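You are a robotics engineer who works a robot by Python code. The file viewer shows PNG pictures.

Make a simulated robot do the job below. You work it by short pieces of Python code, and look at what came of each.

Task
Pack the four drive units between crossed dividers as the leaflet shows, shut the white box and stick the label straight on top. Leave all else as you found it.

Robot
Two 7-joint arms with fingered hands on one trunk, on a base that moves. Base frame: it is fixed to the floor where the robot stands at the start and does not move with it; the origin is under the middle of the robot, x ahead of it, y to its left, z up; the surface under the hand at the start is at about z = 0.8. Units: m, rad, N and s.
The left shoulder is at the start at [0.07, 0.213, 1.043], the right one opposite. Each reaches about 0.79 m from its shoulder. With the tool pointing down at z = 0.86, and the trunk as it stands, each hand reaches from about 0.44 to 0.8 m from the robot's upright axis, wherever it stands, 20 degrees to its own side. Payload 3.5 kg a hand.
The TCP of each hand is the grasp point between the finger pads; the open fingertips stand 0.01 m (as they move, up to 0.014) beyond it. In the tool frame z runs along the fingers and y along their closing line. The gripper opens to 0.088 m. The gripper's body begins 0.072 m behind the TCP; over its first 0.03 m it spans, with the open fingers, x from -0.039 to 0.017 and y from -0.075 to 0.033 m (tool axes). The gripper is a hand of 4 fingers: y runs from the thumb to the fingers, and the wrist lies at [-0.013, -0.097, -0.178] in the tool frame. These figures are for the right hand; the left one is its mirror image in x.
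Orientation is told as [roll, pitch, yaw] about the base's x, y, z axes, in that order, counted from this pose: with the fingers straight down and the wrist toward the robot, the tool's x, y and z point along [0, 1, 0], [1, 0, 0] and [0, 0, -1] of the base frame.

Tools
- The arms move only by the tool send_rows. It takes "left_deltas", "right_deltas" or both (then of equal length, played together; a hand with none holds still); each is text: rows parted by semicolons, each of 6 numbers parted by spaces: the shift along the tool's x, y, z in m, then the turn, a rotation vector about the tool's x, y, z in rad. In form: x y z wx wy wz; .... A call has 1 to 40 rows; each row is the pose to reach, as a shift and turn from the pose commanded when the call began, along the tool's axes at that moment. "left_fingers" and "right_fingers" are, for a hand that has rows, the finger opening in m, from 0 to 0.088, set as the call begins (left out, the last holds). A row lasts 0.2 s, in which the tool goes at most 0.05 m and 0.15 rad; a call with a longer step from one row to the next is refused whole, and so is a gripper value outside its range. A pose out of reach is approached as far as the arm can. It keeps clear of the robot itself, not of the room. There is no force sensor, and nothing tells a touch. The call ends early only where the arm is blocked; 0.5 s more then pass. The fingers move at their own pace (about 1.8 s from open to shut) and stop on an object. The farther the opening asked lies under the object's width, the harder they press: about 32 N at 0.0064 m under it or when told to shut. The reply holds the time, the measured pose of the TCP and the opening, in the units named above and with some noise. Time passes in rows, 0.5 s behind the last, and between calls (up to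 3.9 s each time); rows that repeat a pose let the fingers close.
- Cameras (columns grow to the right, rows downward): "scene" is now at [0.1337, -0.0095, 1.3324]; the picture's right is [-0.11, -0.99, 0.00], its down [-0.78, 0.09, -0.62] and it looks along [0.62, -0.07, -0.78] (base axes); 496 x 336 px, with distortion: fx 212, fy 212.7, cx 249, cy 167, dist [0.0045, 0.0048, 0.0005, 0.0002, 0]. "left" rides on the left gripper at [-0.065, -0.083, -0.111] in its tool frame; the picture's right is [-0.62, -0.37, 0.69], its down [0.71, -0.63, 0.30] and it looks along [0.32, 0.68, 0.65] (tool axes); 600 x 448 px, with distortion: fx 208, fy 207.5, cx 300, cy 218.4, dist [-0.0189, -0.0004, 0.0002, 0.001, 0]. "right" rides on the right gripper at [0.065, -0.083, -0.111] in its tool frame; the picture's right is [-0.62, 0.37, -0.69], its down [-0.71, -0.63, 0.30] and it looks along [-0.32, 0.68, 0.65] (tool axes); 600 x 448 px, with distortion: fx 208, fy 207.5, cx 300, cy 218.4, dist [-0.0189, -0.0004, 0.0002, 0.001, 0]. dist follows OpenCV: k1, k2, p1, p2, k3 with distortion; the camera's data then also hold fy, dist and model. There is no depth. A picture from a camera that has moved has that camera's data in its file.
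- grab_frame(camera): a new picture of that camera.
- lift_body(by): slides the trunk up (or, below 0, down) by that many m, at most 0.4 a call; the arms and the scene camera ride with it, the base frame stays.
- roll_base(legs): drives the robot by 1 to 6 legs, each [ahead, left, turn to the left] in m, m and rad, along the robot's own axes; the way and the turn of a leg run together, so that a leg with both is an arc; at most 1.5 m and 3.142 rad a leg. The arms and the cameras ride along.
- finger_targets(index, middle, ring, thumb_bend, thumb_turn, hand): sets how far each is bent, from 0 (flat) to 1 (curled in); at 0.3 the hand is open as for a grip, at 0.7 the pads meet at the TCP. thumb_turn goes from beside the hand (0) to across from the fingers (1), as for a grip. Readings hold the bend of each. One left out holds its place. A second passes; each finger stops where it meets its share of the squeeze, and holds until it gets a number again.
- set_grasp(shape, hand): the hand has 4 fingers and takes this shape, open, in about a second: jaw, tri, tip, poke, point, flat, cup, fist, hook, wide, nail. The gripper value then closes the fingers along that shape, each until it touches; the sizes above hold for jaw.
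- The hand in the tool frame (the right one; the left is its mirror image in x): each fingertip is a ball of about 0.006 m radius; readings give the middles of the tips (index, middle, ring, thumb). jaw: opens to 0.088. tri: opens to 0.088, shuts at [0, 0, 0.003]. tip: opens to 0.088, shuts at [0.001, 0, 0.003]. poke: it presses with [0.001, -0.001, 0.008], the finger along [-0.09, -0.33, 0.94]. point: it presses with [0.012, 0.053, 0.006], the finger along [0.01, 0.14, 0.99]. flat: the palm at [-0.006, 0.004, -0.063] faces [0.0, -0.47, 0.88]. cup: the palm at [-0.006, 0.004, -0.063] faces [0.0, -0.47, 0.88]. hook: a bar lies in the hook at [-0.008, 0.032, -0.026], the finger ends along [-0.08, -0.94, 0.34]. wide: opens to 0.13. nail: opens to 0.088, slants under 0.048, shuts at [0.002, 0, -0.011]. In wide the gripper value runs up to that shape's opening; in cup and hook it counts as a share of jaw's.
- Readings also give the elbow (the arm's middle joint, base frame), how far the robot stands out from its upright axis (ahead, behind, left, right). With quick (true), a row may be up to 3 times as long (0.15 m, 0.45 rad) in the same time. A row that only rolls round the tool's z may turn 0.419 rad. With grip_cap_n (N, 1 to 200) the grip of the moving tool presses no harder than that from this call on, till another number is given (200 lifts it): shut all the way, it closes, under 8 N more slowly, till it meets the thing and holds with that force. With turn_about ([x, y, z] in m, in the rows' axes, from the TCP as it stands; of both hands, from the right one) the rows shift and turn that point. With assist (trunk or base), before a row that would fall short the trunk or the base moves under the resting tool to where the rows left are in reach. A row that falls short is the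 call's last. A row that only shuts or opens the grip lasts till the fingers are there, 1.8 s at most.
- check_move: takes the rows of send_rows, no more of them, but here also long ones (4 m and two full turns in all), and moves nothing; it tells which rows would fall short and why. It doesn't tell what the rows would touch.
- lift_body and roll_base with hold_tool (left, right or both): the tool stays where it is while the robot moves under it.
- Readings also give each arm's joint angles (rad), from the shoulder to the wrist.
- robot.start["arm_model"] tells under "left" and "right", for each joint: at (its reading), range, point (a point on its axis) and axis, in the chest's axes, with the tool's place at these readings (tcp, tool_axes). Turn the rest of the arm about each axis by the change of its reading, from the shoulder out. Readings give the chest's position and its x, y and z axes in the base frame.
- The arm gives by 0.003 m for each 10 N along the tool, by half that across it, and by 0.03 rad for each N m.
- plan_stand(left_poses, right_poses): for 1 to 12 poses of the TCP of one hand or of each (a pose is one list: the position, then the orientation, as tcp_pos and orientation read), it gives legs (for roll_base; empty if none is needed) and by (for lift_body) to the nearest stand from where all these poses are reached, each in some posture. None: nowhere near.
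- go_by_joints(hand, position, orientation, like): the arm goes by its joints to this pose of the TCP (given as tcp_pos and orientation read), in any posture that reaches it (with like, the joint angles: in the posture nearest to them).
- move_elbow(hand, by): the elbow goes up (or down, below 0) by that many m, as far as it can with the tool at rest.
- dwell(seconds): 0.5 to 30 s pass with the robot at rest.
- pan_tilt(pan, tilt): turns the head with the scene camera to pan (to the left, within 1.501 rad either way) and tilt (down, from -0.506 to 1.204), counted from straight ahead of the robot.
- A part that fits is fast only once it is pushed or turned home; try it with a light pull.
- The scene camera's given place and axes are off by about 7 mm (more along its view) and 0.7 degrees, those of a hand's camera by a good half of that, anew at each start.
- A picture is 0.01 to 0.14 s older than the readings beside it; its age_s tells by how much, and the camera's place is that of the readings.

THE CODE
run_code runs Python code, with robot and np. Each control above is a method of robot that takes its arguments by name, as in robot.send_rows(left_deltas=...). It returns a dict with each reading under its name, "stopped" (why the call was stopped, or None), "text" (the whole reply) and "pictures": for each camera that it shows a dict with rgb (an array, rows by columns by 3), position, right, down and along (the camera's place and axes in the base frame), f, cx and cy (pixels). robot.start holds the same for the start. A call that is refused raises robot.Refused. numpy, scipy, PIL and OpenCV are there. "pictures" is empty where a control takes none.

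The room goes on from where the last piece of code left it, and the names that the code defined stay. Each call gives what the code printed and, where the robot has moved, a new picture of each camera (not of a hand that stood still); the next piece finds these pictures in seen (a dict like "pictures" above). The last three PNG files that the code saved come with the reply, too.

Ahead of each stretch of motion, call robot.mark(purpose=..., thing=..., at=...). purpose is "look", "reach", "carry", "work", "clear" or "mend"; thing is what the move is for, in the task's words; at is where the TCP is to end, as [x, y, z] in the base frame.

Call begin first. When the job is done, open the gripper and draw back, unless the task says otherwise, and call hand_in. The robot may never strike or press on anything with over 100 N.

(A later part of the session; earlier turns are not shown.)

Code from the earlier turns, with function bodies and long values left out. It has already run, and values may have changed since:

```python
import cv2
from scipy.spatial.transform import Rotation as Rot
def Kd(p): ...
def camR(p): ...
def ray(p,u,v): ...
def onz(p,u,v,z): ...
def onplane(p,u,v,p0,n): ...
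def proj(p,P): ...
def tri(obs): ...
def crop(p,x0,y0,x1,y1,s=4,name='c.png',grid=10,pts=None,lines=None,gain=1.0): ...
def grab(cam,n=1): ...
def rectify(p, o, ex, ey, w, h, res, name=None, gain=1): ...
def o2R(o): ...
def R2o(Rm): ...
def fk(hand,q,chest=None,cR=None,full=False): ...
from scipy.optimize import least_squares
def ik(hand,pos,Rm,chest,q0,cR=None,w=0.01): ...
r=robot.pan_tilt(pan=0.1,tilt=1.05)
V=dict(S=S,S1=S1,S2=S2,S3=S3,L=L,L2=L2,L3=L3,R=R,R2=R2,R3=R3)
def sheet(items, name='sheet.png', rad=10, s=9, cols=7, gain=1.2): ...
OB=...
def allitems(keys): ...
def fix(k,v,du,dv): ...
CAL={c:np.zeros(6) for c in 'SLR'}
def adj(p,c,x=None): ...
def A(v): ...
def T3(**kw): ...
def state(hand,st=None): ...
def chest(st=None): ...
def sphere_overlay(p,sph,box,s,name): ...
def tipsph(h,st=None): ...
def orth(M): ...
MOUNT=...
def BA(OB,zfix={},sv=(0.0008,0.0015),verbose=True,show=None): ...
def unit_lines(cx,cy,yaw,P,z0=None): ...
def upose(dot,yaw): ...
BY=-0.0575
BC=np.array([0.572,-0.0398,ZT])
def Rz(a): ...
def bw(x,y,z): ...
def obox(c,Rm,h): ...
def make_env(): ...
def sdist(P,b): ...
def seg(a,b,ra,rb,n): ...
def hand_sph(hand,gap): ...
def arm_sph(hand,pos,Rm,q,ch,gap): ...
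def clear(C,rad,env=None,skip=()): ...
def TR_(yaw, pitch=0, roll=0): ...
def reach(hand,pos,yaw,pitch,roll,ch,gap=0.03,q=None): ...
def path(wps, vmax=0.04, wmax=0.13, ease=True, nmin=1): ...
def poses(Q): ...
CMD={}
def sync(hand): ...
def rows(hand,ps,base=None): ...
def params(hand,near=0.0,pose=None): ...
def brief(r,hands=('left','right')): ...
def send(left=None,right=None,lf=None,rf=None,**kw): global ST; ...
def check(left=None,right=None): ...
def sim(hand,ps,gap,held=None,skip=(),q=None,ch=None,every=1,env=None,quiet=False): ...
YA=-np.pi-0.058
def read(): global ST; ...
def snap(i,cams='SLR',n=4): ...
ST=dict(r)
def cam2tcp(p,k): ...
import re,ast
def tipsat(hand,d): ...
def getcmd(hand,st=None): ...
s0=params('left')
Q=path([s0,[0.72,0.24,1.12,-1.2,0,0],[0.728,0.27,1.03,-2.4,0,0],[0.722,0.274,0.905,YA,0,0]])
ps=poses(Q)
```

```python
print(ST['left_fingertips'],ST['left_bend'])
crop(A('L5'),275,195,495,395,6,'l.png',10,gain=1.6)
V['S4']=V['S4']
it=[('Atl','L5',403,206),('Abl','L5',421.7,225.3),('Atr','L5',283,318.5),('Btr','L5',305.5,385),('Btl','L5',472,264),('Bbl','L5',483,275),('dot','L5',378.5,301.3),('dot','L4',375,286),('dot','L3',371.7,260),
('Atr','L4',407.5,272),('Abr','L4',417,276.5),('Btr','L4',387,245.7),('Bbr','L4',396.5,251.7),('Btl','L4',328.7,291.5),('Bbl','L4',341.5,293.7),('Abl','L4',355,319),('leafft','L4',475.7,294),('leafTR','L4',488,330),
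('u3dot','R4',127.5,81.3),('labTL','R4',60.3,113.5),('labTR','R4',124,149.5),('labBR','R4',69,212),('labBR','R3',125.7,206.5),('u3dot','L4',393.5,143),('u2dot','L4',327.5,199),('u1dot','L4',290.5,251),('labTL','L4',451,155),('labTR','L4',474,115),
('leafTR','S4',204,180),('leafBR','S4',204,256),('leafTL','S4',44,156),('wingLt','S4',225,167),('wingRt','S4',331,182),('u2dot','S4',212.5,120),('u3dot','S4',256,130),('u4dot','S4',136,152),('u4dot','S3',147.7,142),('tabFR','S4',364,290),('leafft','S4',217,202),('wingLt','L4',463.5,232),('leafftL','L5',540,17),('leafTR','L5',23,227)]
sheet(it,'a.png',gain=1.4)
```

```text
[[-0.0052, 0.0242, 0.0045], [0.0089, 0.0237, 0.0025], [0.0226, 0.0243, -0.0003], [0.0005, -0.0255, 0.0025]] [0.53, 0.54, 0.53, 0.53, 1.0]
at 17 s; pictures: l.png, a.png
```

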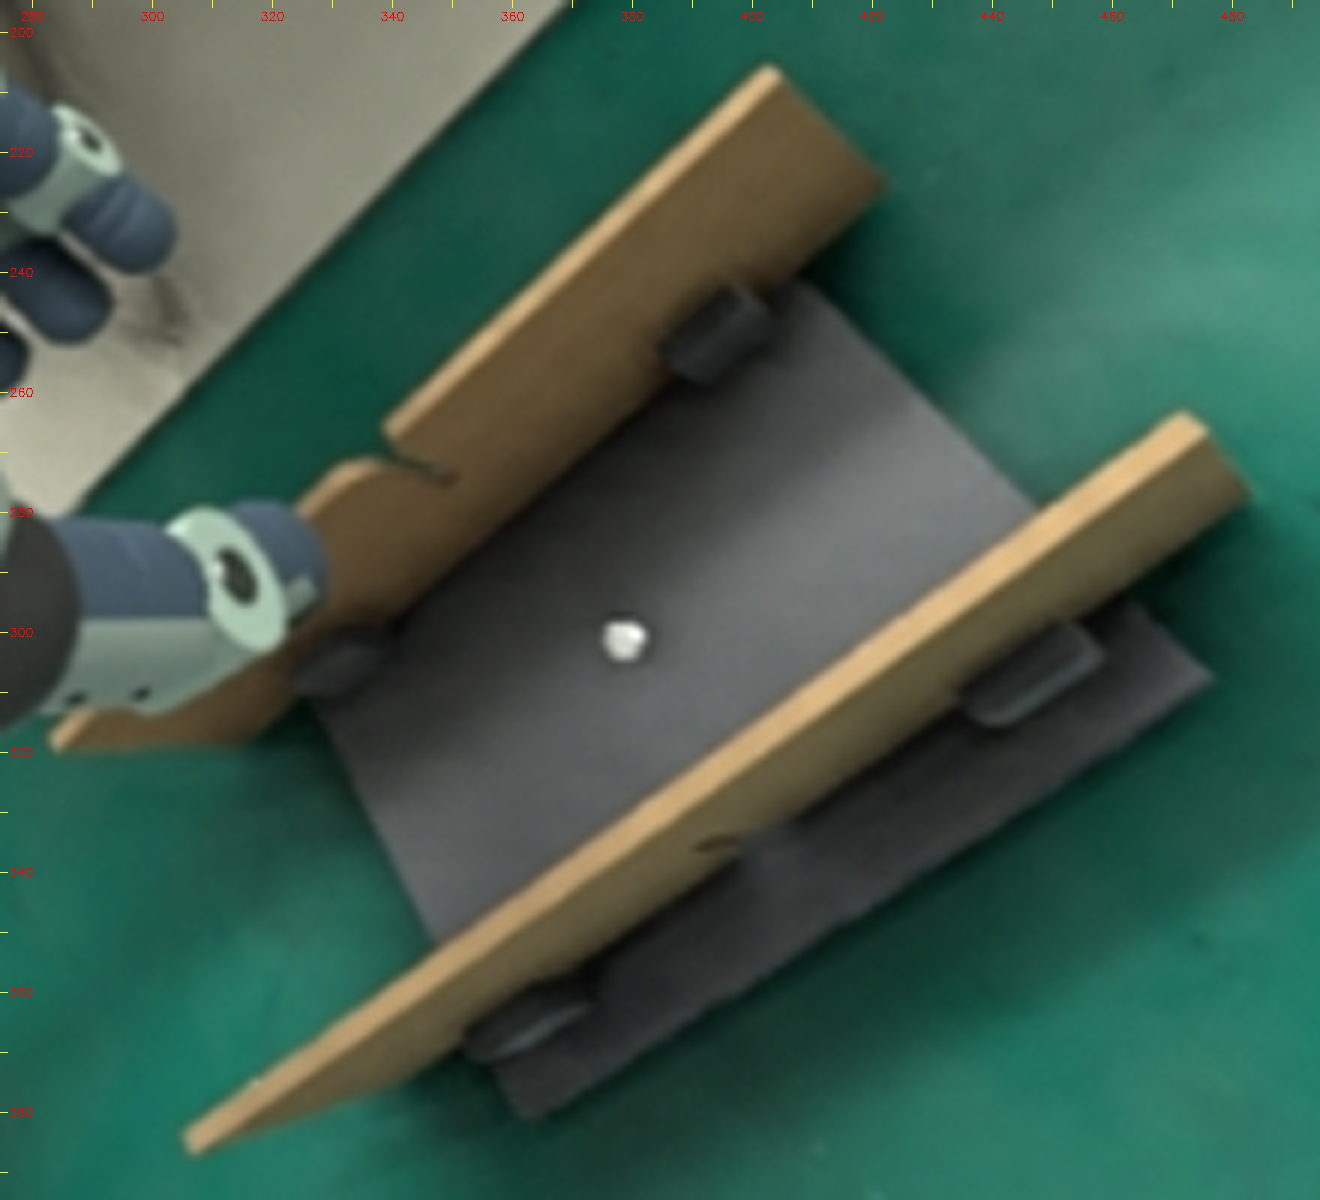

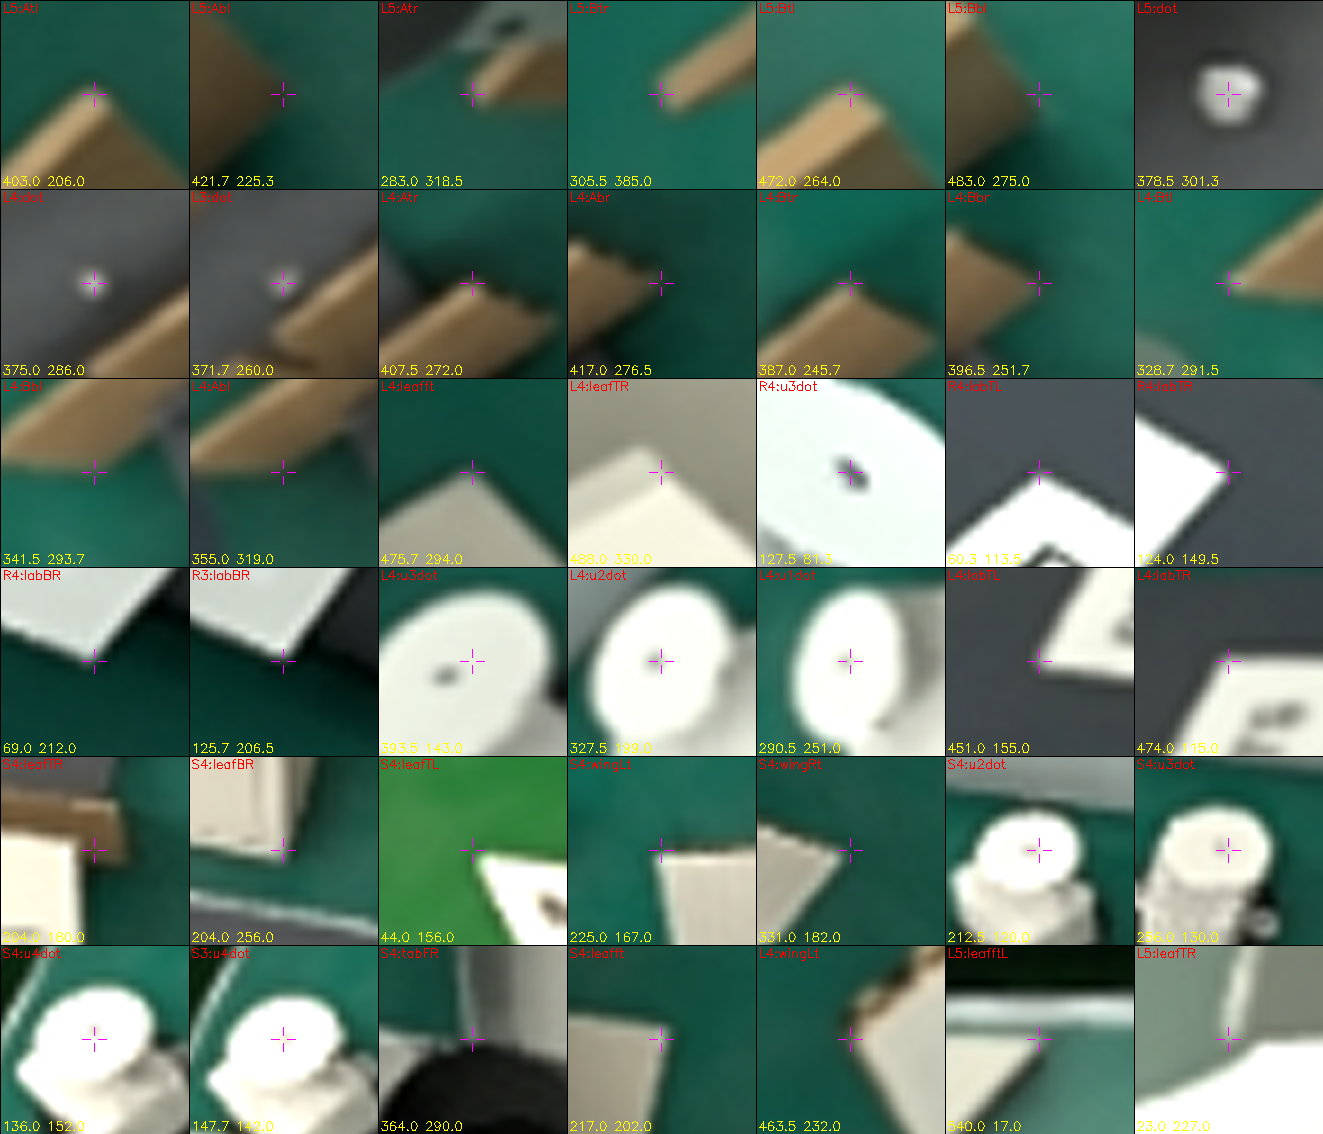

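```python
def add(k,**kw): OB.setdefault(k,{}).update(kw)
del OB['dAtr']
add('dot',L5=(378.5,301.3),L4=(374.7,286.1),L3=(371.7,260))
add('Atl',L5=(403.8,206.4),L3=(340,289))
add('Atr',L5=(283.4,319),L4=(407.9,272.3),L3=(401.9,241.5),S=(166,125.7))
add('Btr',L5=(305.9,385.7),L4=(387.2,246),L3=(382.5,219.8))
add('Btl',L5=(473.7,264.8),L4=(328.8,291.6),L3=(328.8,266.3))
add('dAbr',L4=(417,276.5));add('dBbr',L4=(396.8,251.7));add('leafft',L4=(475.7,293.7),S4=(218,200.4))
add('u3dot',R4=(127.6,81.5),L4=(390.6,144.7),S4=(255.4,130));add('u2dot',L4=(326.8,199.1),S4=(211.6,120));add('u1dot',L4=(290,251))
add('labTL',R4=(60.3,113.5),L4=(450.5,155.5));add('labTR',R4=(124.1,149.6),L4=(473.2,114.3));add('labBR',R4=(69,212.3),R3=(125.9,206.7))
add('leafBR',S4=(204.3,257));add('leafTL',S4=(44,156.3));add('wingLt',S4=(224.4,167.3),L4=(463.6,232));add('wingRt',S4=(330.3,182.3));add('leafTR',S4=(202,178.9))
c,dV,PT=BA(OB,sv=(0.001,0.002),show=['dot','Atl','Atr','Btr','Btl','dAbr','dBbr','labTL','labTR','labBR','u1dot','u2dot','u3dot','FLto','FRto','BRto','BLto','boxFLb','boxFRb']);CAL.update(c)
print({k:v.round(4) for k,v in dV.items() if k[1:] in('4','5')})
l5=A('L5');zt=(PT['Atl'][2]+PT['Atr'][2])/2
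print('slot',onz(l5,339.5,267,zt),onz(l5,332.5,273,zt),'thick',onz(l5,471.7,263.3,zt),onz(l5,475.5,266.5,zt))
print('cam tcp',cam2tcp(V['L5'],'L')[0],R2o(cam2tcp(V['L5'],'L')[1]))
```

```text
S [ 0.0055  0.0027  0.0003 -0.001   0.0122 -0.0028] +- [0.0017 0.0015 0.0011 0.0024 0.0024 0.0018]
L [ 0.0045 -0.0011  0.0001  0.002   0.0085 -0.0053] +- [0.0007 0.0006 0.0009 0.0022 0.0028 0.0019]
R [ 0.0026  0.0044  0.0029  0.0003 -0.0056 -0.0022] +- [0.0008 0.0008 0.0013 0.0031 0.0034 0.0022]
L [[-0.5, 0.5], [0.5, 0.6], [0.6, -0.1], [-1.4, 0.3]]
R [[0.4, 0.4], [-0.3, -0.4], [0.3, 0.5], [0.4, -1.7]]
[[1.2, 0.5], [0.9, -0.1], [-0.3, -0.3], [-0.2, 0.0], [-0.1, -0.7]]
u2dot [0.9686 0.2191 0.8642] {'S': (0.0, -0.0), 'S1': (-0.0, 0.1), 'S2': (-0.1, 0.0), 'S3': (-0.1, -0.2), 'L2': (0.1, -0.2), 'L3': (0.2, 0.1), 'L4': (0.1, -0.1), 'S4': (-0.2, -0.2)}
u3dot [0.9366 0.0325 0.8627] {'S2': (0.3, 0.1), 'S3': (0.0, 0.0), 'L2': (0.2, -0.1), 'L3': (-0.2, -0.1), 'R3': (-0.1, 0.0), 'R4': (-0.0, 0.1), 'L4': (-0.1, 0.0), 'S4': (-0.3, -0.3)}
u1dot [0.9444 0.3934 0.8597] {'S2': (-0.0, 0.2), 'L3': (-0.1, -0.1), 'L4': (-0.0, 0.0)}
labTL [0.8102 0.0022 0.8751] {'L3': (-0.1, 0.1), 'R3': (0.2, -0.1), 'R4': (-0.1, 0.1), 'L4': (0.1, -0.1)}
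labTR [ 0.8355 -0.0704  0.8762] {'L3': (0.1, 0.3), 'R3': (0.2, 0.0), 'R4': (0.1, -0.4), 'L4': (0.2, 0.0)}
boxFLb [0.4901 0.0617 0.7972] {'S': (-0.1, -0.1), 'S2': (-0.5, 0.2), 'L': (0.4, 0.0), 'L2': (-0.4, -0.2), 'S1': (0.0, -0.2)}
boxFRb [ 0.4778 -0.1333  0.7983] {'S': (-0.5, 0.0), 'S2': (0.0, 0.3), 'R': (-0.1, 0.0), 'R2': (0.2, 0.2), 'L2': (-0.2, -0.3)}
FLto [0.4883 0.0638 0.8717] {'L': (-0.1, 0.0), 'L2': (0.1, -0.1)}
FRto [ 0.4771 -0.1344  0.8715] {'L2': (-0.1, -0.2), 'R2': (-0.4, 0.1), 'R': (0.1, 0.0)}
BRto [ 0.6541 -0.1443  0.8713] {'L2': (0.2, 0.1), 'R2': (0.3, -0.2), 'R': (-0.2, -0.0)}
BLto [0.6631 0.0548 0.875 ] {'L': (-0.2, 0.5), 'L2': (-0.1, 0.1), 'L3': (0.4, -0.6)}
dAbr [0.7144 0.1928 0.8023] {'L3': (-0.0, -0.2), 'S': (0.1, 0.0), 'R2': (-0.4, 0.1), 'L4': (-0.1, -0.3)}
dBbr [0.7732 0.1888 0.8061] {'L3': (-0.0, -0.0), 'S3': (0.1, 0.0), 'S': (0.1, -0.0), 'L4': (-0.1, 0.1)}
dot [0.7485 0.2707 0.8067] {'L5': (0.1, -0.3), 'L4': (0.1, -0.3), 'L3': (-0.0, -0.3)}
Atl [0.7244 0.3519 0.8558] {'L5': (0.0, -0.0), 'L3': (0.0, -0.1)}
Atr [0.7149 0.1921 0.8541] {'L5': (0.0, -0.0), 'L4': (0.0, 0.0), 'L3': (0.0, -0.0), 'S': (-0.0, -0.1)}
Btr [0.7746 0.1886 0.8541] {'L5': (-0.0, 0.1), 'L4': (-0.2, 0.3), 'L3': (0.3, 0.1)}
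Btl [0.7835 0.3485 0.855 ] {'L5': (-0.0, 0.1), 'L4': (0.3, 0.3), 'L3': (-0.4, -0.0)}
labBR [ 0.7277 -0.109   0.8732] {'R4': (-0.0, -0.0), 'R3': (0.0, 0.0)}
{'L4': array([ 0.0002, -0.0009, -0.0003,  0.0002,  0.0014,  0.0003]), 'L5': array([ 0.0002, -0.0001, -0.0004,  0.0001,  0.0001, -0.0002]), 'R4': array([-0.0002, -0.001 , -0.0004,  0.0013, -0.0007,  0.0006]), 'S4': array([-0.0001,  0.0003,  0.0002, -0.0001, -0.0004, -0.0009])}
slot [0.7201 0.2774 0.855 ] [0.7192 0.2683 0.855 ] thick [0.7823 0.3485 0.855 ] [0.7847 0.3484 0.855 ]
cam tcp [0.7232 0.2771 0.9077] [ 0.0029 -0.003   3.0828]
at 17 s; pictures: none, as the robot has not moved
```

```python
def err(hand):
    tp,Rt=state(hand);return tp-CMD[hand][0],Rot.from_matrix(Rt@CMD[hand][1].T).as_rotvec()
def comp(hand,p,Rm,k=1.0):
    e,w=err(hand);return np.array(p)-k*e,Rot.from_rotvec(-k*w).as_matrix()@Rm
def line(hand,p,Rm,vmax=0.03,wmax=0.1,start=None,ease=True,n=None):
    p0,R0=start or CMD[hand];p=np.array(p,float)
    rv=Rot.from_matrix(R0.T@Rm).as_rotvec()
    tot=max(np.linalg.norm(p-p0)/vmax,np.linalg.norm(rv)/wmax)
    n=n or max(1,int(np.ceil(tot+(1.2 if ease and tot>1.2 else 0))))
    w=np.ones(n)
    if ease and n>=3: w[0]=0.5;w[-1]=0.35
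    return [(p0+(p-p0)*t,R0@Rot.from_rotvec(rv*t).as_matrix()) for t in np.cumsum(w)/w.sum()]
ENV=make_env()
YA=-np.pi-0.0594
ps=line('left',*comp('left',[0.7187,0.259,0.841],TR_(YA)),vmax=0.025)
send(left=ps)
robot.mark(purpose="reach",thing="first divider (slot up)",at=[0.7187,0.259,0.841])
send(left=[CMD['left']],lf=0.0,grip_cap_n=12)
print(ST['left_fingertips'])
snap(6,'L');crop(A('L6'),200,100,500,420,4,'l.png',10,gain=1.5)
```

```text
t 17.8 stopped None chest [0.2529, 0.0112, 1.2677]
left [0.7199, 0.2586, 0.8409] [0.001, 0.001, 3.083] gap 0.0357 q [1.478, 0.024, -0.276, 0.749, -0.784, -1.302, -2.59] elbow [0.6096, 0.2374, 1.2135]
 err left [0.0009 0.0024 0.0027] [-0.004  0.002 -0.003]
t 19.7 stopped None chest [0.2529, 0.0104, 1.2668]
left [0.7187, 0.2585, 0.8399] [0.001, -0.001, 3.083] gap 0.0 q [1.477, 0.026, -0.276, 0.747, -0.784, -1.306, -2.592] elbow [0.6121, 0.2393, 1.2086]
 err left [-0.0003  0.0023  0.0017] [-0.004  0.004 -0.003]
[[-0.0053, 0.0048, 0.0036], [0.0099, 0.0073, 0.0035], [0.0232, 0.0057, 0.0011], [-0.0004, -0.0063, 0.0027]]
at 20 s; pictures: scene, left, l.png
```

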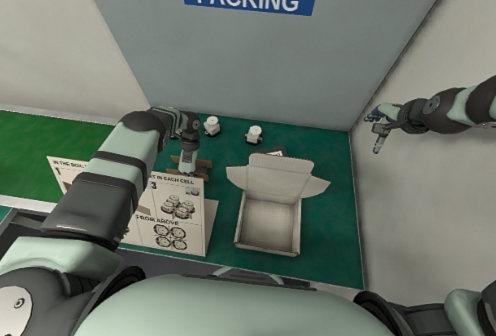

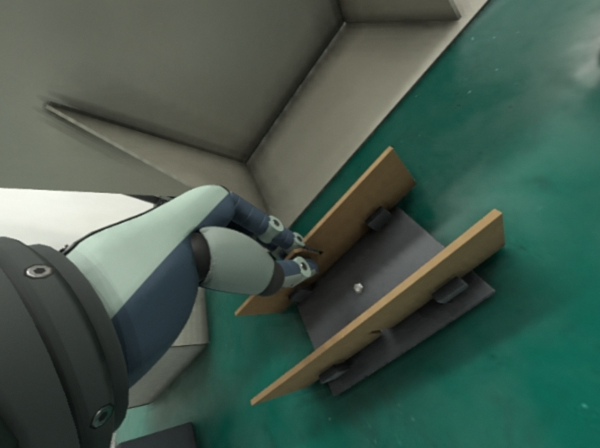

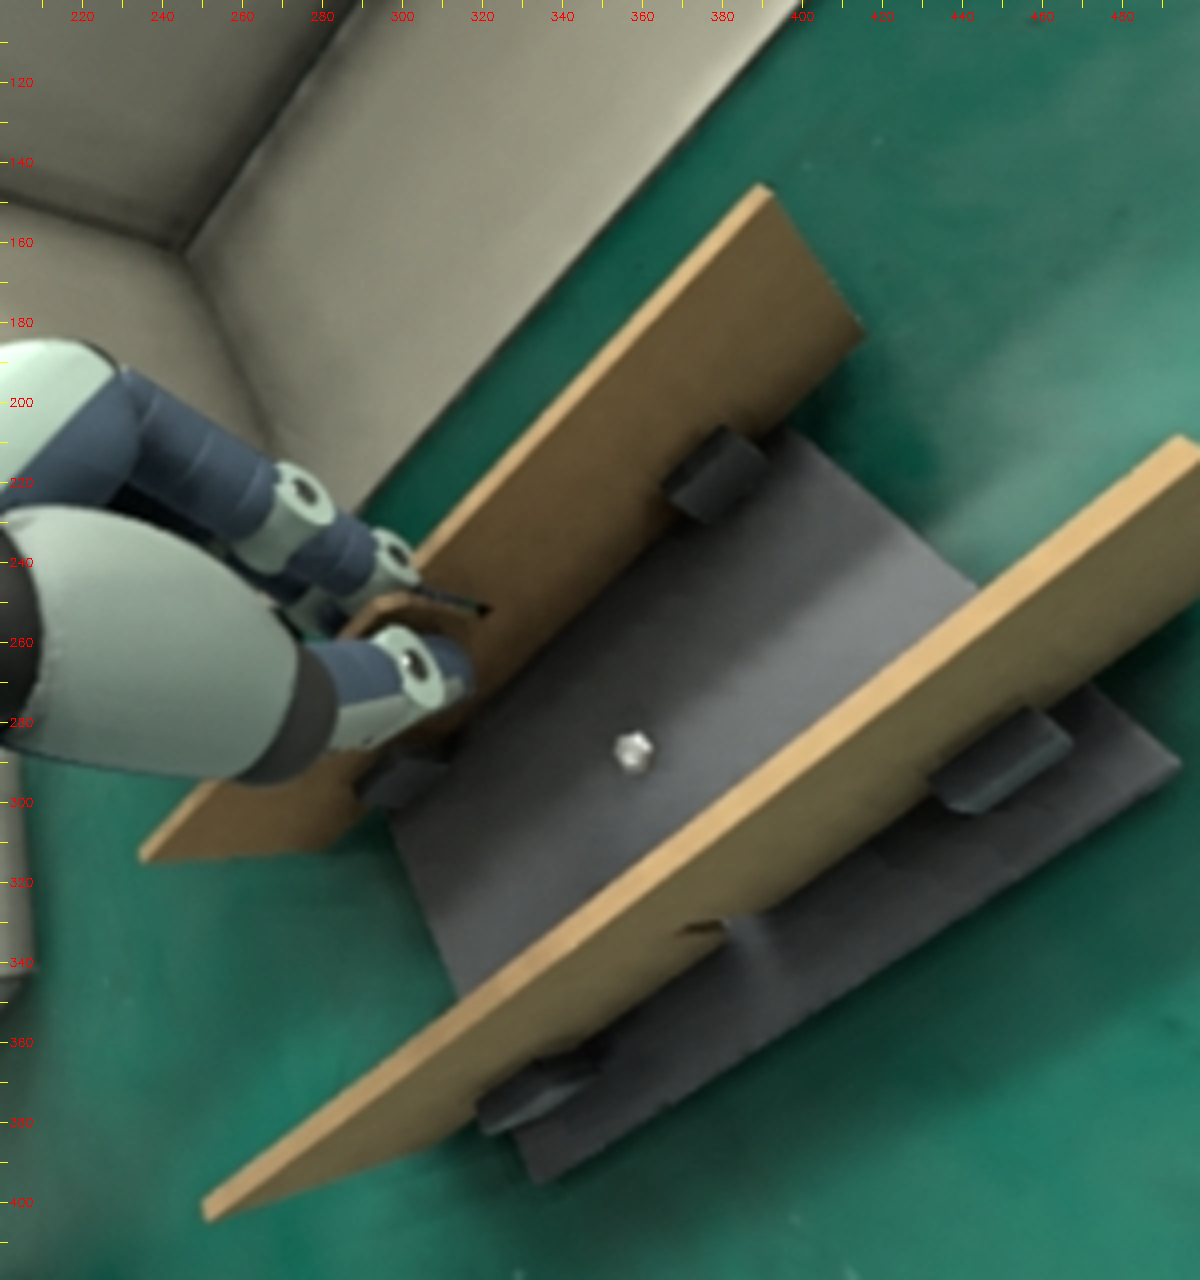

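```python
def plate_sph(xc,ztop=-0.015,L=0.16,H=0.05):
    X,Z=np.meshgrid(np.linspace(-L/2,L/2,17)+xc,np.linspace(ztop,ztop+H,6))
    return np.c_[X.ravel(),np.zeros(X.size),Z.ravel()],np.full(X.size,0.0015)
heldA=plate_sph(-0.0135)
s0=params('left',YA);print(s0)
Y90=-np.pi/2+BY
up=s0.copy();up[2]+=0.035
Q=np.vstack([path([s0,up],vmax=0.018,ease=False),path([up,[0.728,0.258,0.96,-3.0,0,0],[0.728,0.24,1.08,-2.5,0,0],[0.67,0.165,1.14,-2.0,0,0],[0.565,0.05,1.125,-1.68,0,0],[0.565,-0.03,1.02,Y90,0,0],[0.578,-0.041,0.925,Y90,0,0]],vmax=0.045,wmax=0.14)]);ps=poses(Q);print(len(ps))
sim('left',ps,0.0,heldA,every=2,skip=('table',))
check(left=ps)
```

```text
[ 0.719   0.2562  0.8382 -3.1974  0.003  -0.003 ]
22
0 [0.719 0.256 0.856] [ 1.52  0.01 -0.29  0.8  -0.81 -1.29 -2.57] 0.000 0.000 {'leaflet': (0.073, 60), 'wings': (0.096, 88), 'bback': (0.143, 88)}
2 [0.721 0.257 0.89 ] [ 1.63  0.01 -0.3   0.91 -0.85 -1.3  -2.53] 0.000 0.000 {'wings': (0.099, 88), 'leaflet': (0.1, 59), 'bback': (0.145, 156)}
4 [0.728 0.258 0.968] [ 1.85  0.1  -0.18  1.05 -0.83 -1.39 -2.39] 0.000 0.000 {'leaflet': (0.091, 35), 'wings': (0.111, 88), 'lid': (0.166, 88)}
6 [0.728 0.25  1.041] [ 2.05  0.22 -0.05  1.19 -0.75 -1.44 -2.19] 0.000 0.000 {'leaflet': (0.074, 72), 'wings': (0.118, 19), 'lid': (0.172, 88)}
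8 [0.726 0.235 1.091] [ 2.21  0.31  0.05  1.32 -0.65 -1.41 -1.98] 0.000 0.000 {'leaflet': (0.052, 140), 'wings': (0.128, 19), 'lid': (0.159, 19)}
10 [0.698 0.198 1.129] [ 2.43  0.33  0.06  1.6  -0.56 -1.2  -1.78] 0.000 0.000 {'leaflet': (0.029, 157), 'wings': (0.11, 169), 'lid': (0.125, 19)}
12 [0.645 0.141 1.139] [ 2.64  0.29  0.09  1.97 -0.48 -0.87 -1.6 ] 0.000 0.000 {'leaflet': (0.034, 161), 'wings': (0.073, 170), 'lid': (0.078, 19)}
14 [0.581 0.082 1.132] [ 2.77  0.23  0.19  2.29 -0.43 -0.52 -1.41] 0.000 0.000 {'lid': (0.032, 156), 'wings': (0.063, 173), 'leaflet': (0.067, 167)}
16 [0.565 0.011 1.095] [ 2.65  0.05  0.38  2.31 -0.42 -0.21 -1.22] 0.000 0.000 {'lid': (0.028, 105), 'wings': (0.037, 173), 'leaflet': (0.117, 28)}
18 [ 0.565 -0.03   1.019] [ 2.39 -0.12  0.43  2.21 -0.4   0.02 -1.22] 0.000 0.000 {'lid': (0.025, 88), 'wings': (0.025, 88), 'leaflet': (0.105, 44)}
20 [ 0.575 -0.041  0.942] [ 2.11 -0.2   0.37  2.05 -0.4   0.12 -1.3 ] 0.000 0.000 {'lid': (0.015, 88), 'wings': (0.015, 88), 'bfront': (0.035, 157)}
21 [ 0.578 -0.041  0.925] [ 2.05 -0.2   0.35  2.01 -0.4   0.13 -1.32] 0.000 0.000 {'lid': (0.012, 88), 'wings': (0.012, 88), 'bfront': (0.017, 157)}
worst {'wings': (0.012, 88, 21), 'lid': (0.012, 88, 21), 'bfront': (0.017, 157, 21), 'leaflet': (0.029, 157, 10), 'bback': (0.143, 88, 0)}
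every row is in reach
left fingertips at the last pose, as now bent (base frame): [[0.572, -0.045, 0.922], [0.586, -0.048, 0.922], [0.6, -0.048, 0.925], [0.578, -0.034, 0.923]]
at 20 s; pictures: scene
```

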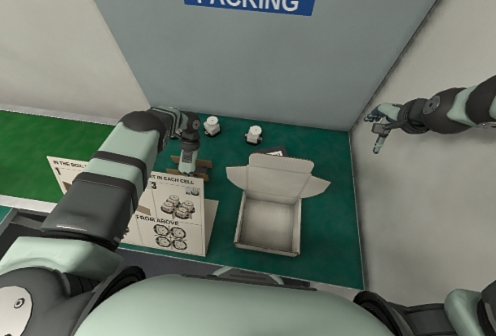

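```python
n_=Rz(BY)@[0,1,0]
def planehit(p,u,v,y): return onplane(p,u,v,bw(0,y,0),n_)
# flap top edge: intersect the sight lines of two views within the box's middle plane
def b_(P): return Rz(-BY)@(np.array(P)-BC)
o1,o2=b_(A('S')['position']),b_(A('S3')['position']);d1=Rz(-BY)@ray(A('S'),235,50);d2=Rz(-BY)@ray(A('S3'),292,140.5)
t_=np.linalg.solve(np.c_[d1[[0,2]],-d2[[0,2]]],(o2-o1)[[0,2]]);ft=o1+d1*t_[0];print('flap top (box frame)',ft)
if ft[0]>0.075:
    robot.mark(purpose="carry",thing="first divider (slot up)",at=[0.587,-0.041,0.836])
    send(left=ps)
    print(ST['left_fingertips'])
    snap(7,'SL');crop(A('L7'),0,0,600,448,2,'l.png',20,gain=1.2);crop(A('S7'),200,130,340,280,7,'s.png',10)
```

```text
flap top (box frame) [ 0.0889 -0.0025  0.3119]
t 25.2 stopped None chest [0.2527, 0.0083, 1.2693]
left [0.5809, -0.0423, 0.928] [-0.003, 0.002, -1.631] gap 0.0 q [2.056, -0.183, 0.375, 2.009, -0.374, 0.112, -1.328] elbow [0.5853, 0.1576, 1.379]
 err left [ 0.0029 -0.0013  0.003 ] [ 0.002  0.003 -0.003]
[[-0.0038, 0.0035, 0.0034], [0.0086, 0.0035, 0.0027], [0.0235, 0.0039, 0.0], [0.0009, -0.0071, 0.0016]]
at 25 s; pictures: scene, left, l.png, s.png
```

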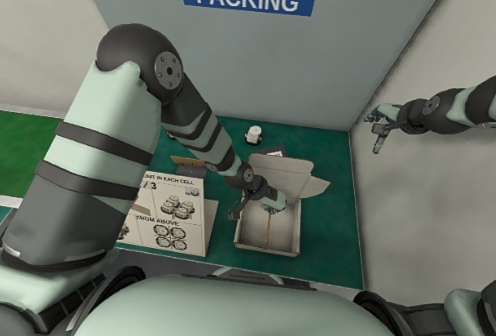

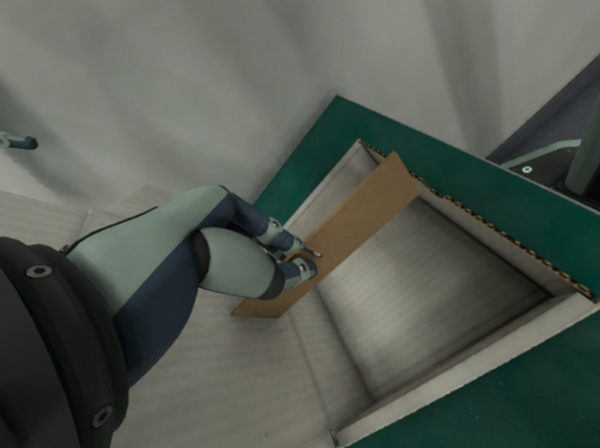

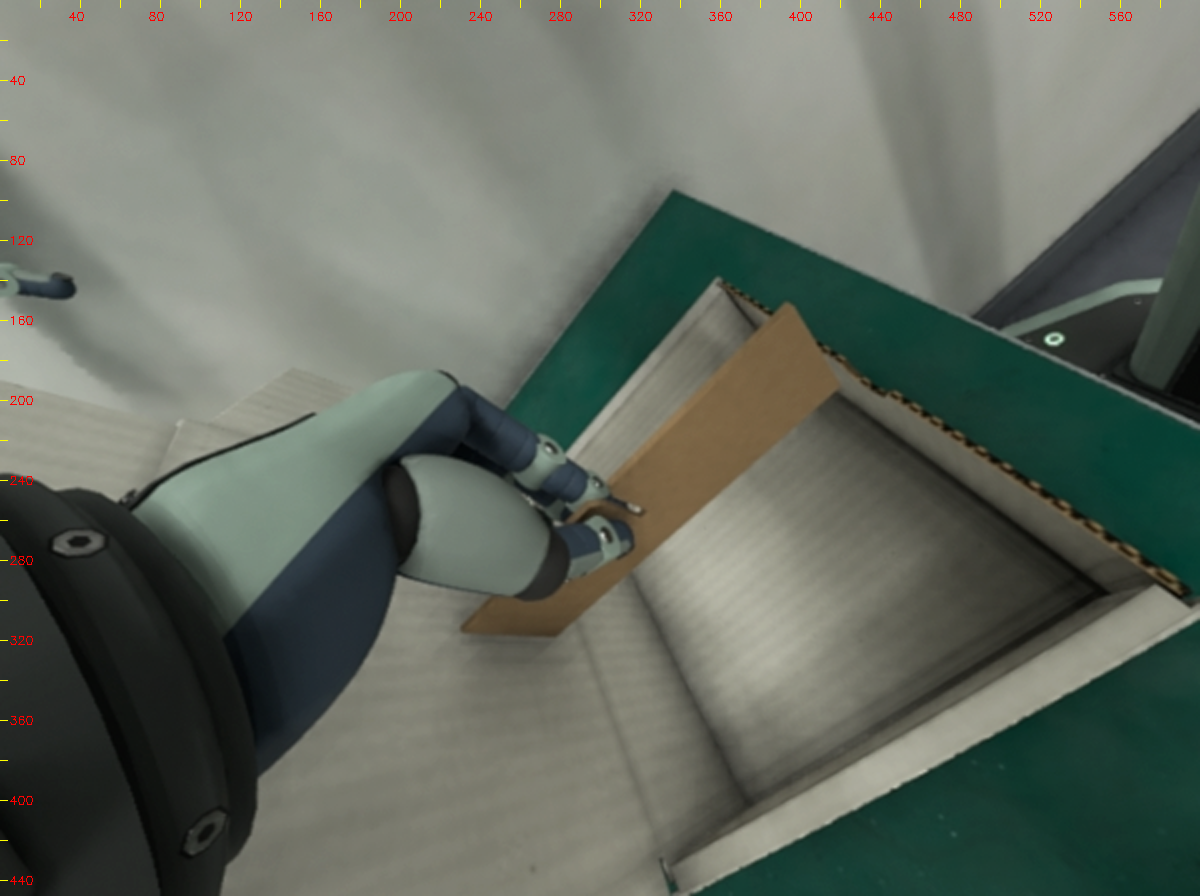

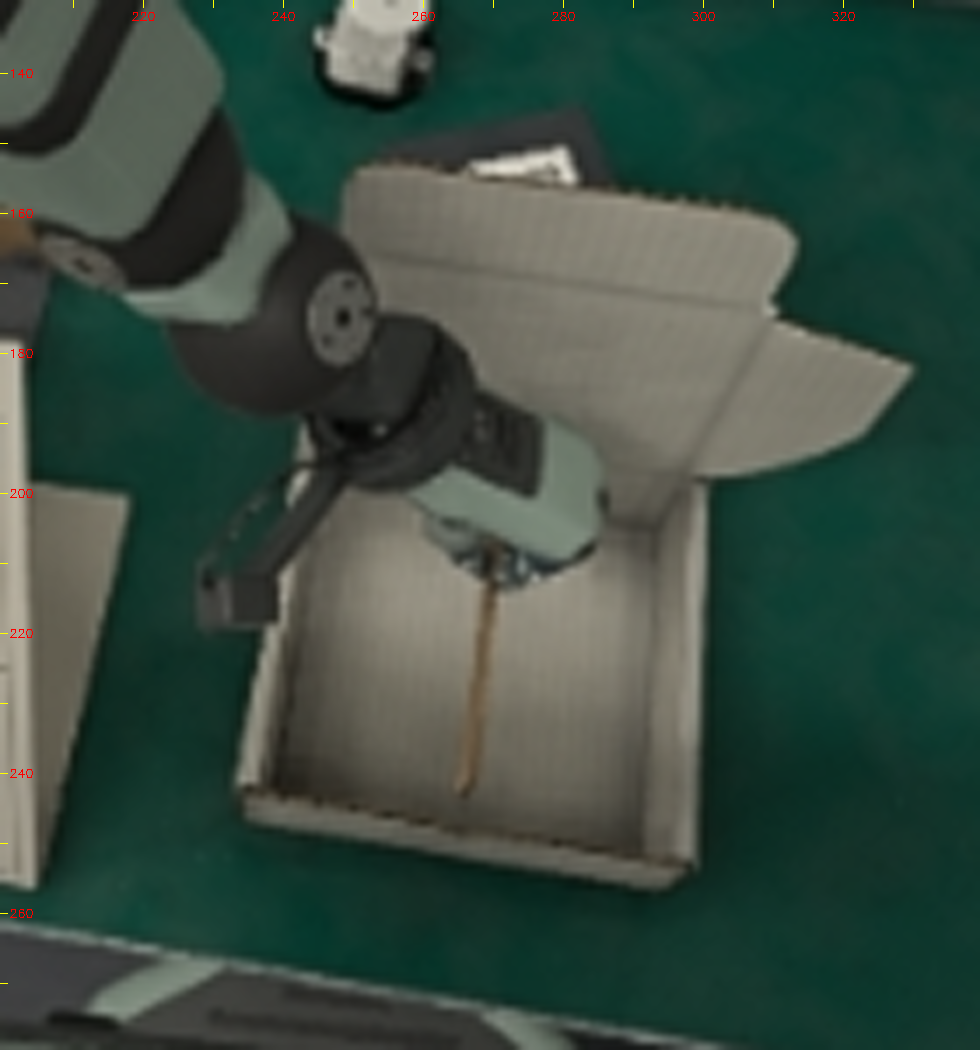

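```python
it=[('tN','L7',396,151.7),('bN','L7',420,194.5),('tF','L7',230,315),('bF','L7',278,318),('slot','L7',322,255.5),('FRto','L7',359,138.5),('FLto','L7',597,303),('FLti','L7',574,293.5),('BLto','L7',338,446),('tabFR','L7',336,94),('wingRt','L7',146,183.5),
('tN','L6',392,147),('bN','L6',415.5,183),('tF','L6',235,315),('bF','L6',281,312),('slot','L6',322,252),('tN','S7',265.5,243),('FRto','S7',299,254),('FLto','S7',233.5,242),('BRto','S7',300.5,198)]
sheet(it,'a.png',rad=12,s=8,cols=7,gain=1.3)
```

```text
at 25 s; pictures: a.png
```

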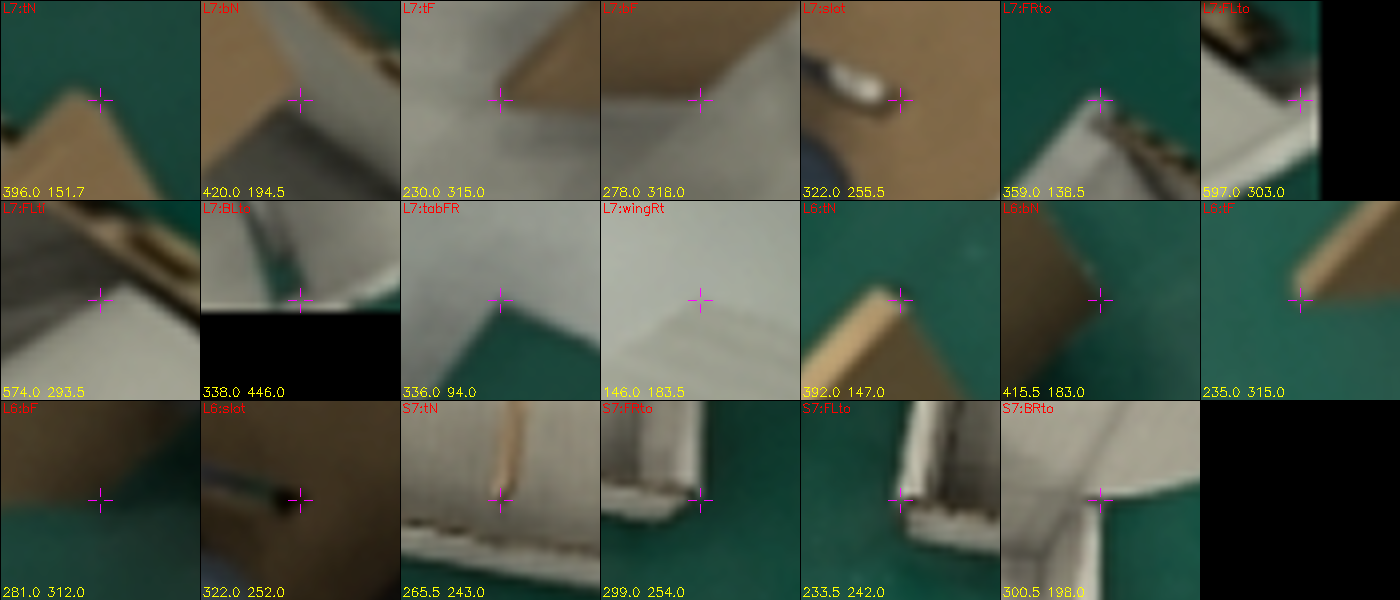

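```python
def pnp(p,model,uv,x0):
    def f(x): return (proj(p,Rot.from_rotvec(x[3:]).apply(model)+x[:3])-uv).ravel()
    s=least_squares(f,x0);return s.x,f(s.x).round(1)
MT=adj(MOUNT['L'],'L')
# camera-side face (y=-0.0014), tool-like axes: x along, z down; origin at top middle
modelP=np.array([[-0.08,-0.0014,0],[-0.08,-0.0014,0.05],[0.08,-0.0014,0],[0.08,-0.0014,0.05]])
for nm,uv in(('L6',[(392.5,147.5),(415.6,183),(235.3,315.6),(281.5,312.2)]),('L7',[(396.3,152.2),(419.7,193.7),(230.5,315.8),(278.7,317.5)])):
    x,e=pnp(MT,modelP,np.array(uv),np.array([-0.013,0,-0.015,0,0,0]));print(nm,x,e)
xA=x
l7=A('L7')
for nm,uv in dict(FRto=(358.7,137.8),FLti=(577,291.5),tab=(336,94)).items(): print(nm,b_(onz(l7,*uv,0.8712 if nm!='tab' else 0.797)))
print(b_(PT['tabFR']))
def box_lines():
    W=lambda a:np.array([bw(*q_) for q_ in a]);z=0.0742
    return [W([(x,y,z) for x,y in[(-.0886,-.0993),(.0886,-.0993),(.0886,.0993),(-.0886,.0993),(-.0886,-.0993)]]),W([(x,y,z) for x,y in[(-.0857,-.0893),(.0857,-.0893),(.0857,.0893),(-.0857,.0893),(-.0857,-.0893)]]),W([(x,y,0.003) for x,y in[(-.0857,-.0893),(.0857,-.0893),(.0857,.0893),(-.0857,.0893),(-.0857,-.0893)]])]
def dense(Ls,n=8): return [np.vstack([np.linspace(a,b,n) for a,b in zip(L_[:-1],L_[1:])]) for L_ in Ls]
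crop(l7,270,120,600,448,4,'l.png',10,lines=dense(box_lines()),gain=1.2)
tp,Rt=cam2tcp(V['L7'],'L');print(tp,state('left')[0])
for m in modelP*[1,0,1]: print(b_(tp+Rt@(Rot.from_rotvec(xA[3:]).apply(m)+xA[:3])))
print('S7 top near',b_(onz(A('S7'),265.5,243.3,0.943)))
```

```text
L6 [-0.0116 -0.0008 -0.0131 -0.0766  0.0062 -0.0099] [-0.1 -0.1  0.1  0.1  0.2  0.1 -0.2 -0. ]
L7 [-0.0114 -0.0011 -0.0127  0.0143  0.059  -0.0045] [-0.1  0.6  0.3 -1.   0.4 -0.4 -0.8  0.6]
FRto [-0.0917 -0.1002  0.0742]
FLti [-0.0875  0.0912  0.0742]
tab [-0.1514 -0.3176  0.    ]
[-0.1499 -0.3158 -0.0008]
[ 0.5805 -0.0392  0.9276] [ 0.5809 -0.0423  0.928 ]
[-0.0828  0.0024  0.1388]
[-0.08    0.0032  0.0888]
[0.0769 0.0022 0.1478]
[0.0797 0.003  0.0979]
S7 top near [-0.0903  0.005   0.146 ]
at 25 s; pictures: l.png
```

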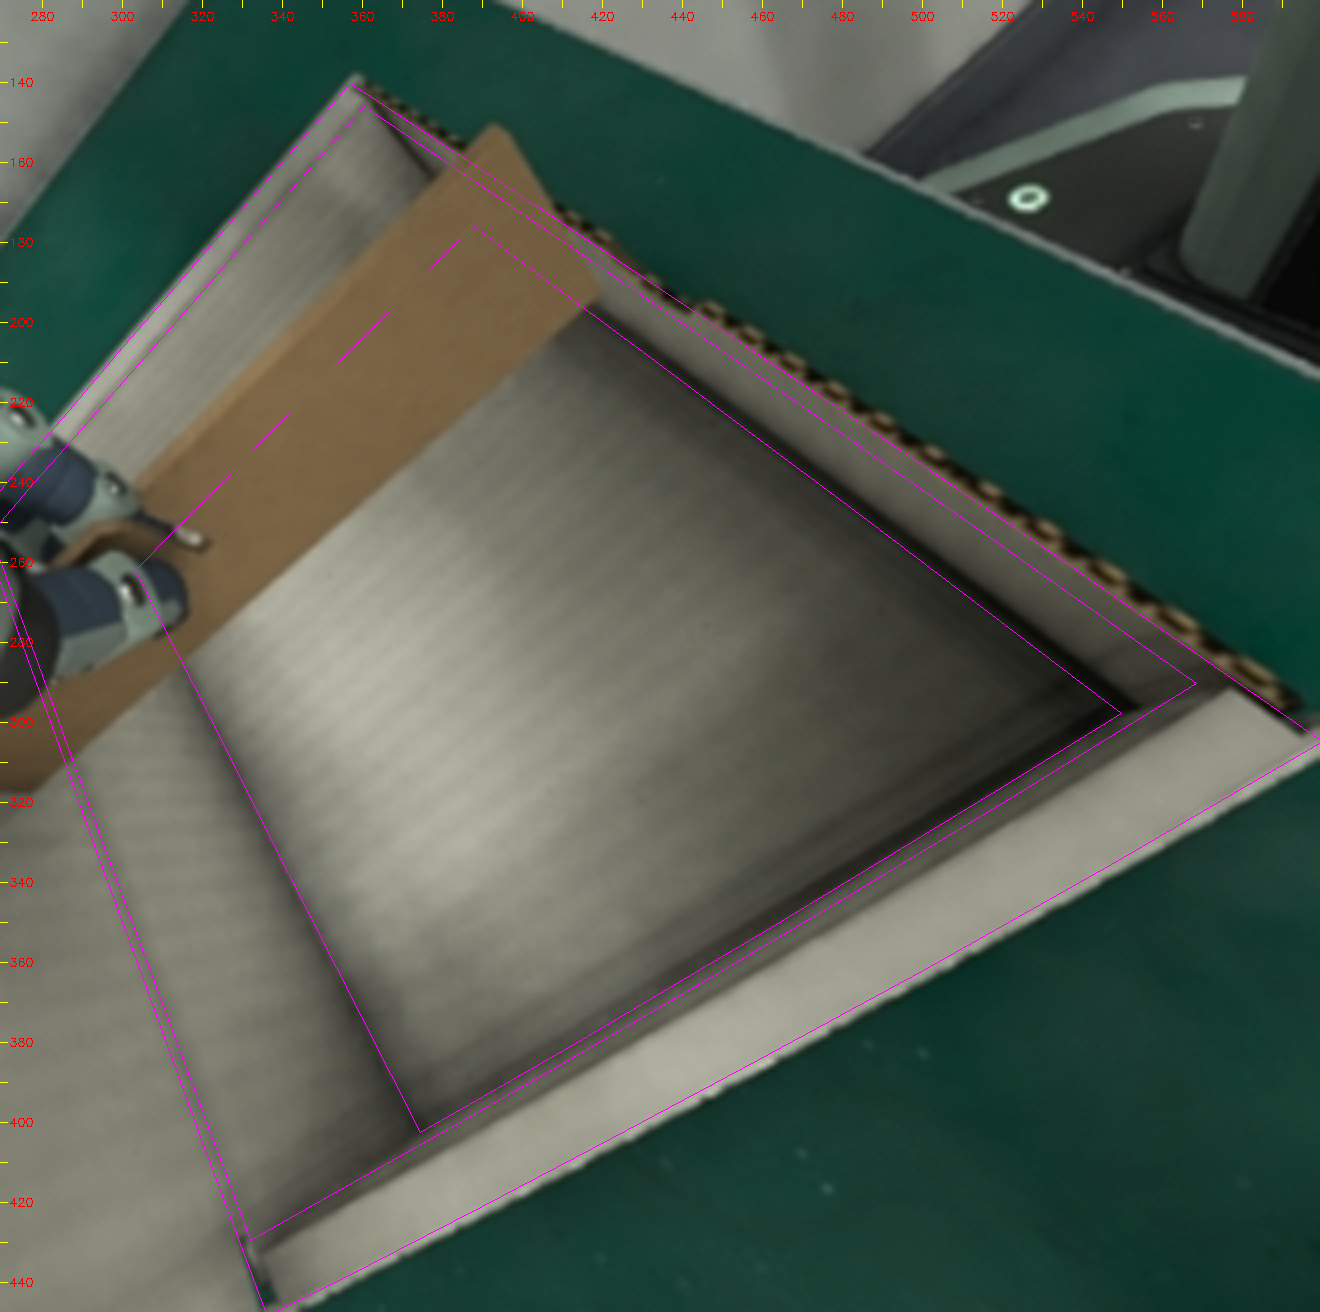

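```python
from scipy.ndimage import map_coordinates, gaussian_filter
def edgepts(p,a,b,n=12,w=3.0,chan=None,t0=0.1,t1=0.9):
    # subpixel edge points near the image segment/curve through uv samples
    img=p['rgb'].astype(float)
    a=np.array(a,float);b=np.array(b,float);d=(b-a)/np.linalg.norm(b-a);nr=np.array([-d[1],d[0]])
    ss=np.arange(-w,w+.01,0.1);out=[]
    for t in np.linspace(t0,t1,n):
        c_=a+(b-a)*t
        prof=0
        for o in(-1,0,1):
            xy=c_+o*d+ss[:,None]*nr
            prof=prof+np.stack([map_coordinates(img[...,k],[xy[:,1],xy[:,0]],order=3,mode='nearest') for k in range(3)],1)
        if chan is not None: prof=prof@np.array(chan,float)[:,None]
        g=np.linalg.norm(np.gradient(gaussian_filter(prof,(3,0),mode='nearest'),axis=0),axis=1)
        i=g.argmax()
        if 2<i<len(ss)-3:
            m=g>0.6*g[i];lo=i
            while lo>0 and m[lo-1]: lo-=1
            hi=i
            while hi<len(ss)-1 and m[hi+1]: hi+=1
            out.append(c_+nr*np.average(ss[lo:hi+1],weights=g[lo:hi+1]-0.6*g[i]+1e-9))
    return np.array(out)
def edge_res(p,P0_,P1_,uv):
    o=np.array(p['position']);n=np.cross(P0_-o,P1_-o);n/=np.linalg.norm(n)
    K,d=Kd(p);q=cv2.undistortPoints(uv.reshape(-1,1,2).astype(float),K,d)[:,0]
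    nc=camR(p).T@n
    return (q@nc[:2]+nc[2])/np.hypot(nc[0],nc[1])*p['f']
def fit_edges(edges,model,x0,prior=None,w=3.0,iters=2,chan=None,show=None):
    # edges: (cam dict, img dict, name0, name1, t0, t1); model(x)-> dict of points
    x=np.array(x0,float)
    for it_ in range(iters):
        M=model(x);data=[]
        for e in edges:
            cam,img,a,b,t0,t1=e[:6];ch=e[6] if len(e)>6 else chan
            uv=proj(cam,[M[a]+(M[b]-M[a])*t for t in np.linspace(t0,t1,4)])
            n=max(2,int(np.linalg.norm(uv[-1]-uv[0])/9))
            pts_=[edgepts(img,u0,u1,n,w if it_==0 else min(w,2.0),ch,0.5/n,1-0.5/n) for u0,u1 in zip(uv[:-1],uv[1:])]
            pts_=[q_ for q_ in pts_ if len(q_)]
            if pts_: data.append((cam,a,b,np.vstack(pts_),img))
        def f(x):
            M=model(x);r_=[edge_res(cam,M[a],M[b],uv)/0.3 for cam,a,b,uv,_ in data]
            if prior is not None: r_.append((x-np.array(x0))/np.array(prior))
            return np.concatenate(r_)
        s=least_squares(f,x,loss='soft_l1',x_scale=0.005);x=s.x
    M=model(x);sd=np.sqrt(np.diag(np.linalg.pinv(s.jac.T@s.jac)))
    print('x',x,'\nsd',sd);print([(a+'-'+b,len(uv),round(float(edge_res(cam,M[a],M[b],uv).mean()),2),round(float(edge_res(cam,M[a],M[b],uv).std()),2)) for cam,a,b,uv,_ in data])
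    return x,data
def plate_model(x):
    L_,H_,T_=x[6:9];Rm=Rot.from_rotvec(x[3:6]);M={}
    for a,sx in(('N',-1),('F',1)):
        for b,z in(('t',0),('b',1)):
            for c_,sy in(('c',-1),('f',1)): M[b+a+c_]=Rm.apply([sx*L_/2,sy*T_/2,z*H_])+x[:3]
    return M
RB=[1,-1,0]
def plate_edges(cam,img): return [(cam,img,'tNf','tFf',0.02,0.4),(cam,img,'tNf','tFf',0.88,0.98),(cam,img,'bNc','bFc',0.03,0.45),(cam,img,'bNc','bFc',0.75,0.97),(cam,img,'tNc','bNc',0.08,0.92),(cam,img,'tFc','bFc',0.08,0.92)]
for nm,v,x0 in(('A in L7','L7',np.r_[xA,0.16,0.05,0.003]),('A in L6','L6',[-0.0116,-0.0008,-0.0131,-0.07,0.006,-0.01,0.16,0.05,0.003])):
    print(nm);x,d_=fit_edges(plate_edges(MT,V[v]),plate_model,x0,prior=[1,1,1,1,1,1,0.0003,0.003,0.0001])
    if v=='L7': xA=x
# B (upright in the rack) seen in L6, tool frame
x0=[-0.011,-0.0605,-0.014,0,0,0,0.16,0.05,0.003]
e=[(MT,V['L6'],'tNf','tFf',0.02,0.98),(MT,V['L6'],'tNc','tFc',0.02,0.98),(MT,V['L6'],'bNc','bFc',0.02,0.12),(MT,V['L6'],'bNc','bFc',0.3,0.45),(MT,V['L6'],'bNc','bFc',0.55,0.7),(MT,V['L6'],'tNc','bNc',0.08,0.92),(MT,V['L6'],'tFc','bFc',0.08,0.92)]
x,_=fit_edges(e,plate_model,x0,prior=[1,1,1,1,1,1,0.0003,0.003,0.001],w=2.5)
```

```text
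A in L7
x [-0.0112 -0.0022 -0.0141  0.0004  0.0515  0.001   0.16    0.0502  0.003 ] 
sd [0.0002 0.0003 0.0003 0.0065 0.0037 0.0026 0.0003 0.0005 0.0001]
[('tNf-tFf', 33, 0.02, 0.12), ('tNf-tFf', 6, -0.12, 0.04), ('bNc-bFc', 30, -0.01, 0.08), ('bNc-bFc', 9, 0.05, 0.07), ('tNc-bNc', 12, -0.08, 0.54), ('tFc-bFc', 12, -0.01, 0.12)]
A in L6
x [-0.0114 -0.001  -0.0135 -0.0707  0.0047 -0.0049  0.16    0.0496  0.003 ] 
sd [0.0003 0.0003 0.0004 0.0066 0.0043 0.0034 0.0003 0.0006 0.0001]
[('tNf-tFf', 33, -0.0, 0.04), ('tNf-tFf', 6, 0.03, 0.05), ('bNc-bFc', 30, 0.14, 0.54), ('bNc-bFc', 9, -0.24, 0.81), ('tNc-bNc', 9, 0.01, 0.2), ('tFc-bFc', 12, 0.0, 0.16)]
x [-0.007  -0.0609 -0.0142  0.0078 -0.1032  0.0245  0.16    0.0501  0.0017] 
sd [0.0003 0.0001 0.0006 0.0034 0.0055 0.0014 0.0003 0.001  0.    ]
[('tNf-tFf', 96, -0.02, 0.12), ('tNc-tFc', 95, -0.05, 1.19), ('bNc-bFc', 9, 0.02, 0.45), ('bNc-bFc', 12, 0.04, 0.81), ('bNc-bFc', 9, 0.0, 1.09), ('tNc-bNc', 6, 0.4, 1.54), ('tFc-bFc', 15, 0.0, 0.06)]
at 25 s; pictures: none, as the robot has not moved
```

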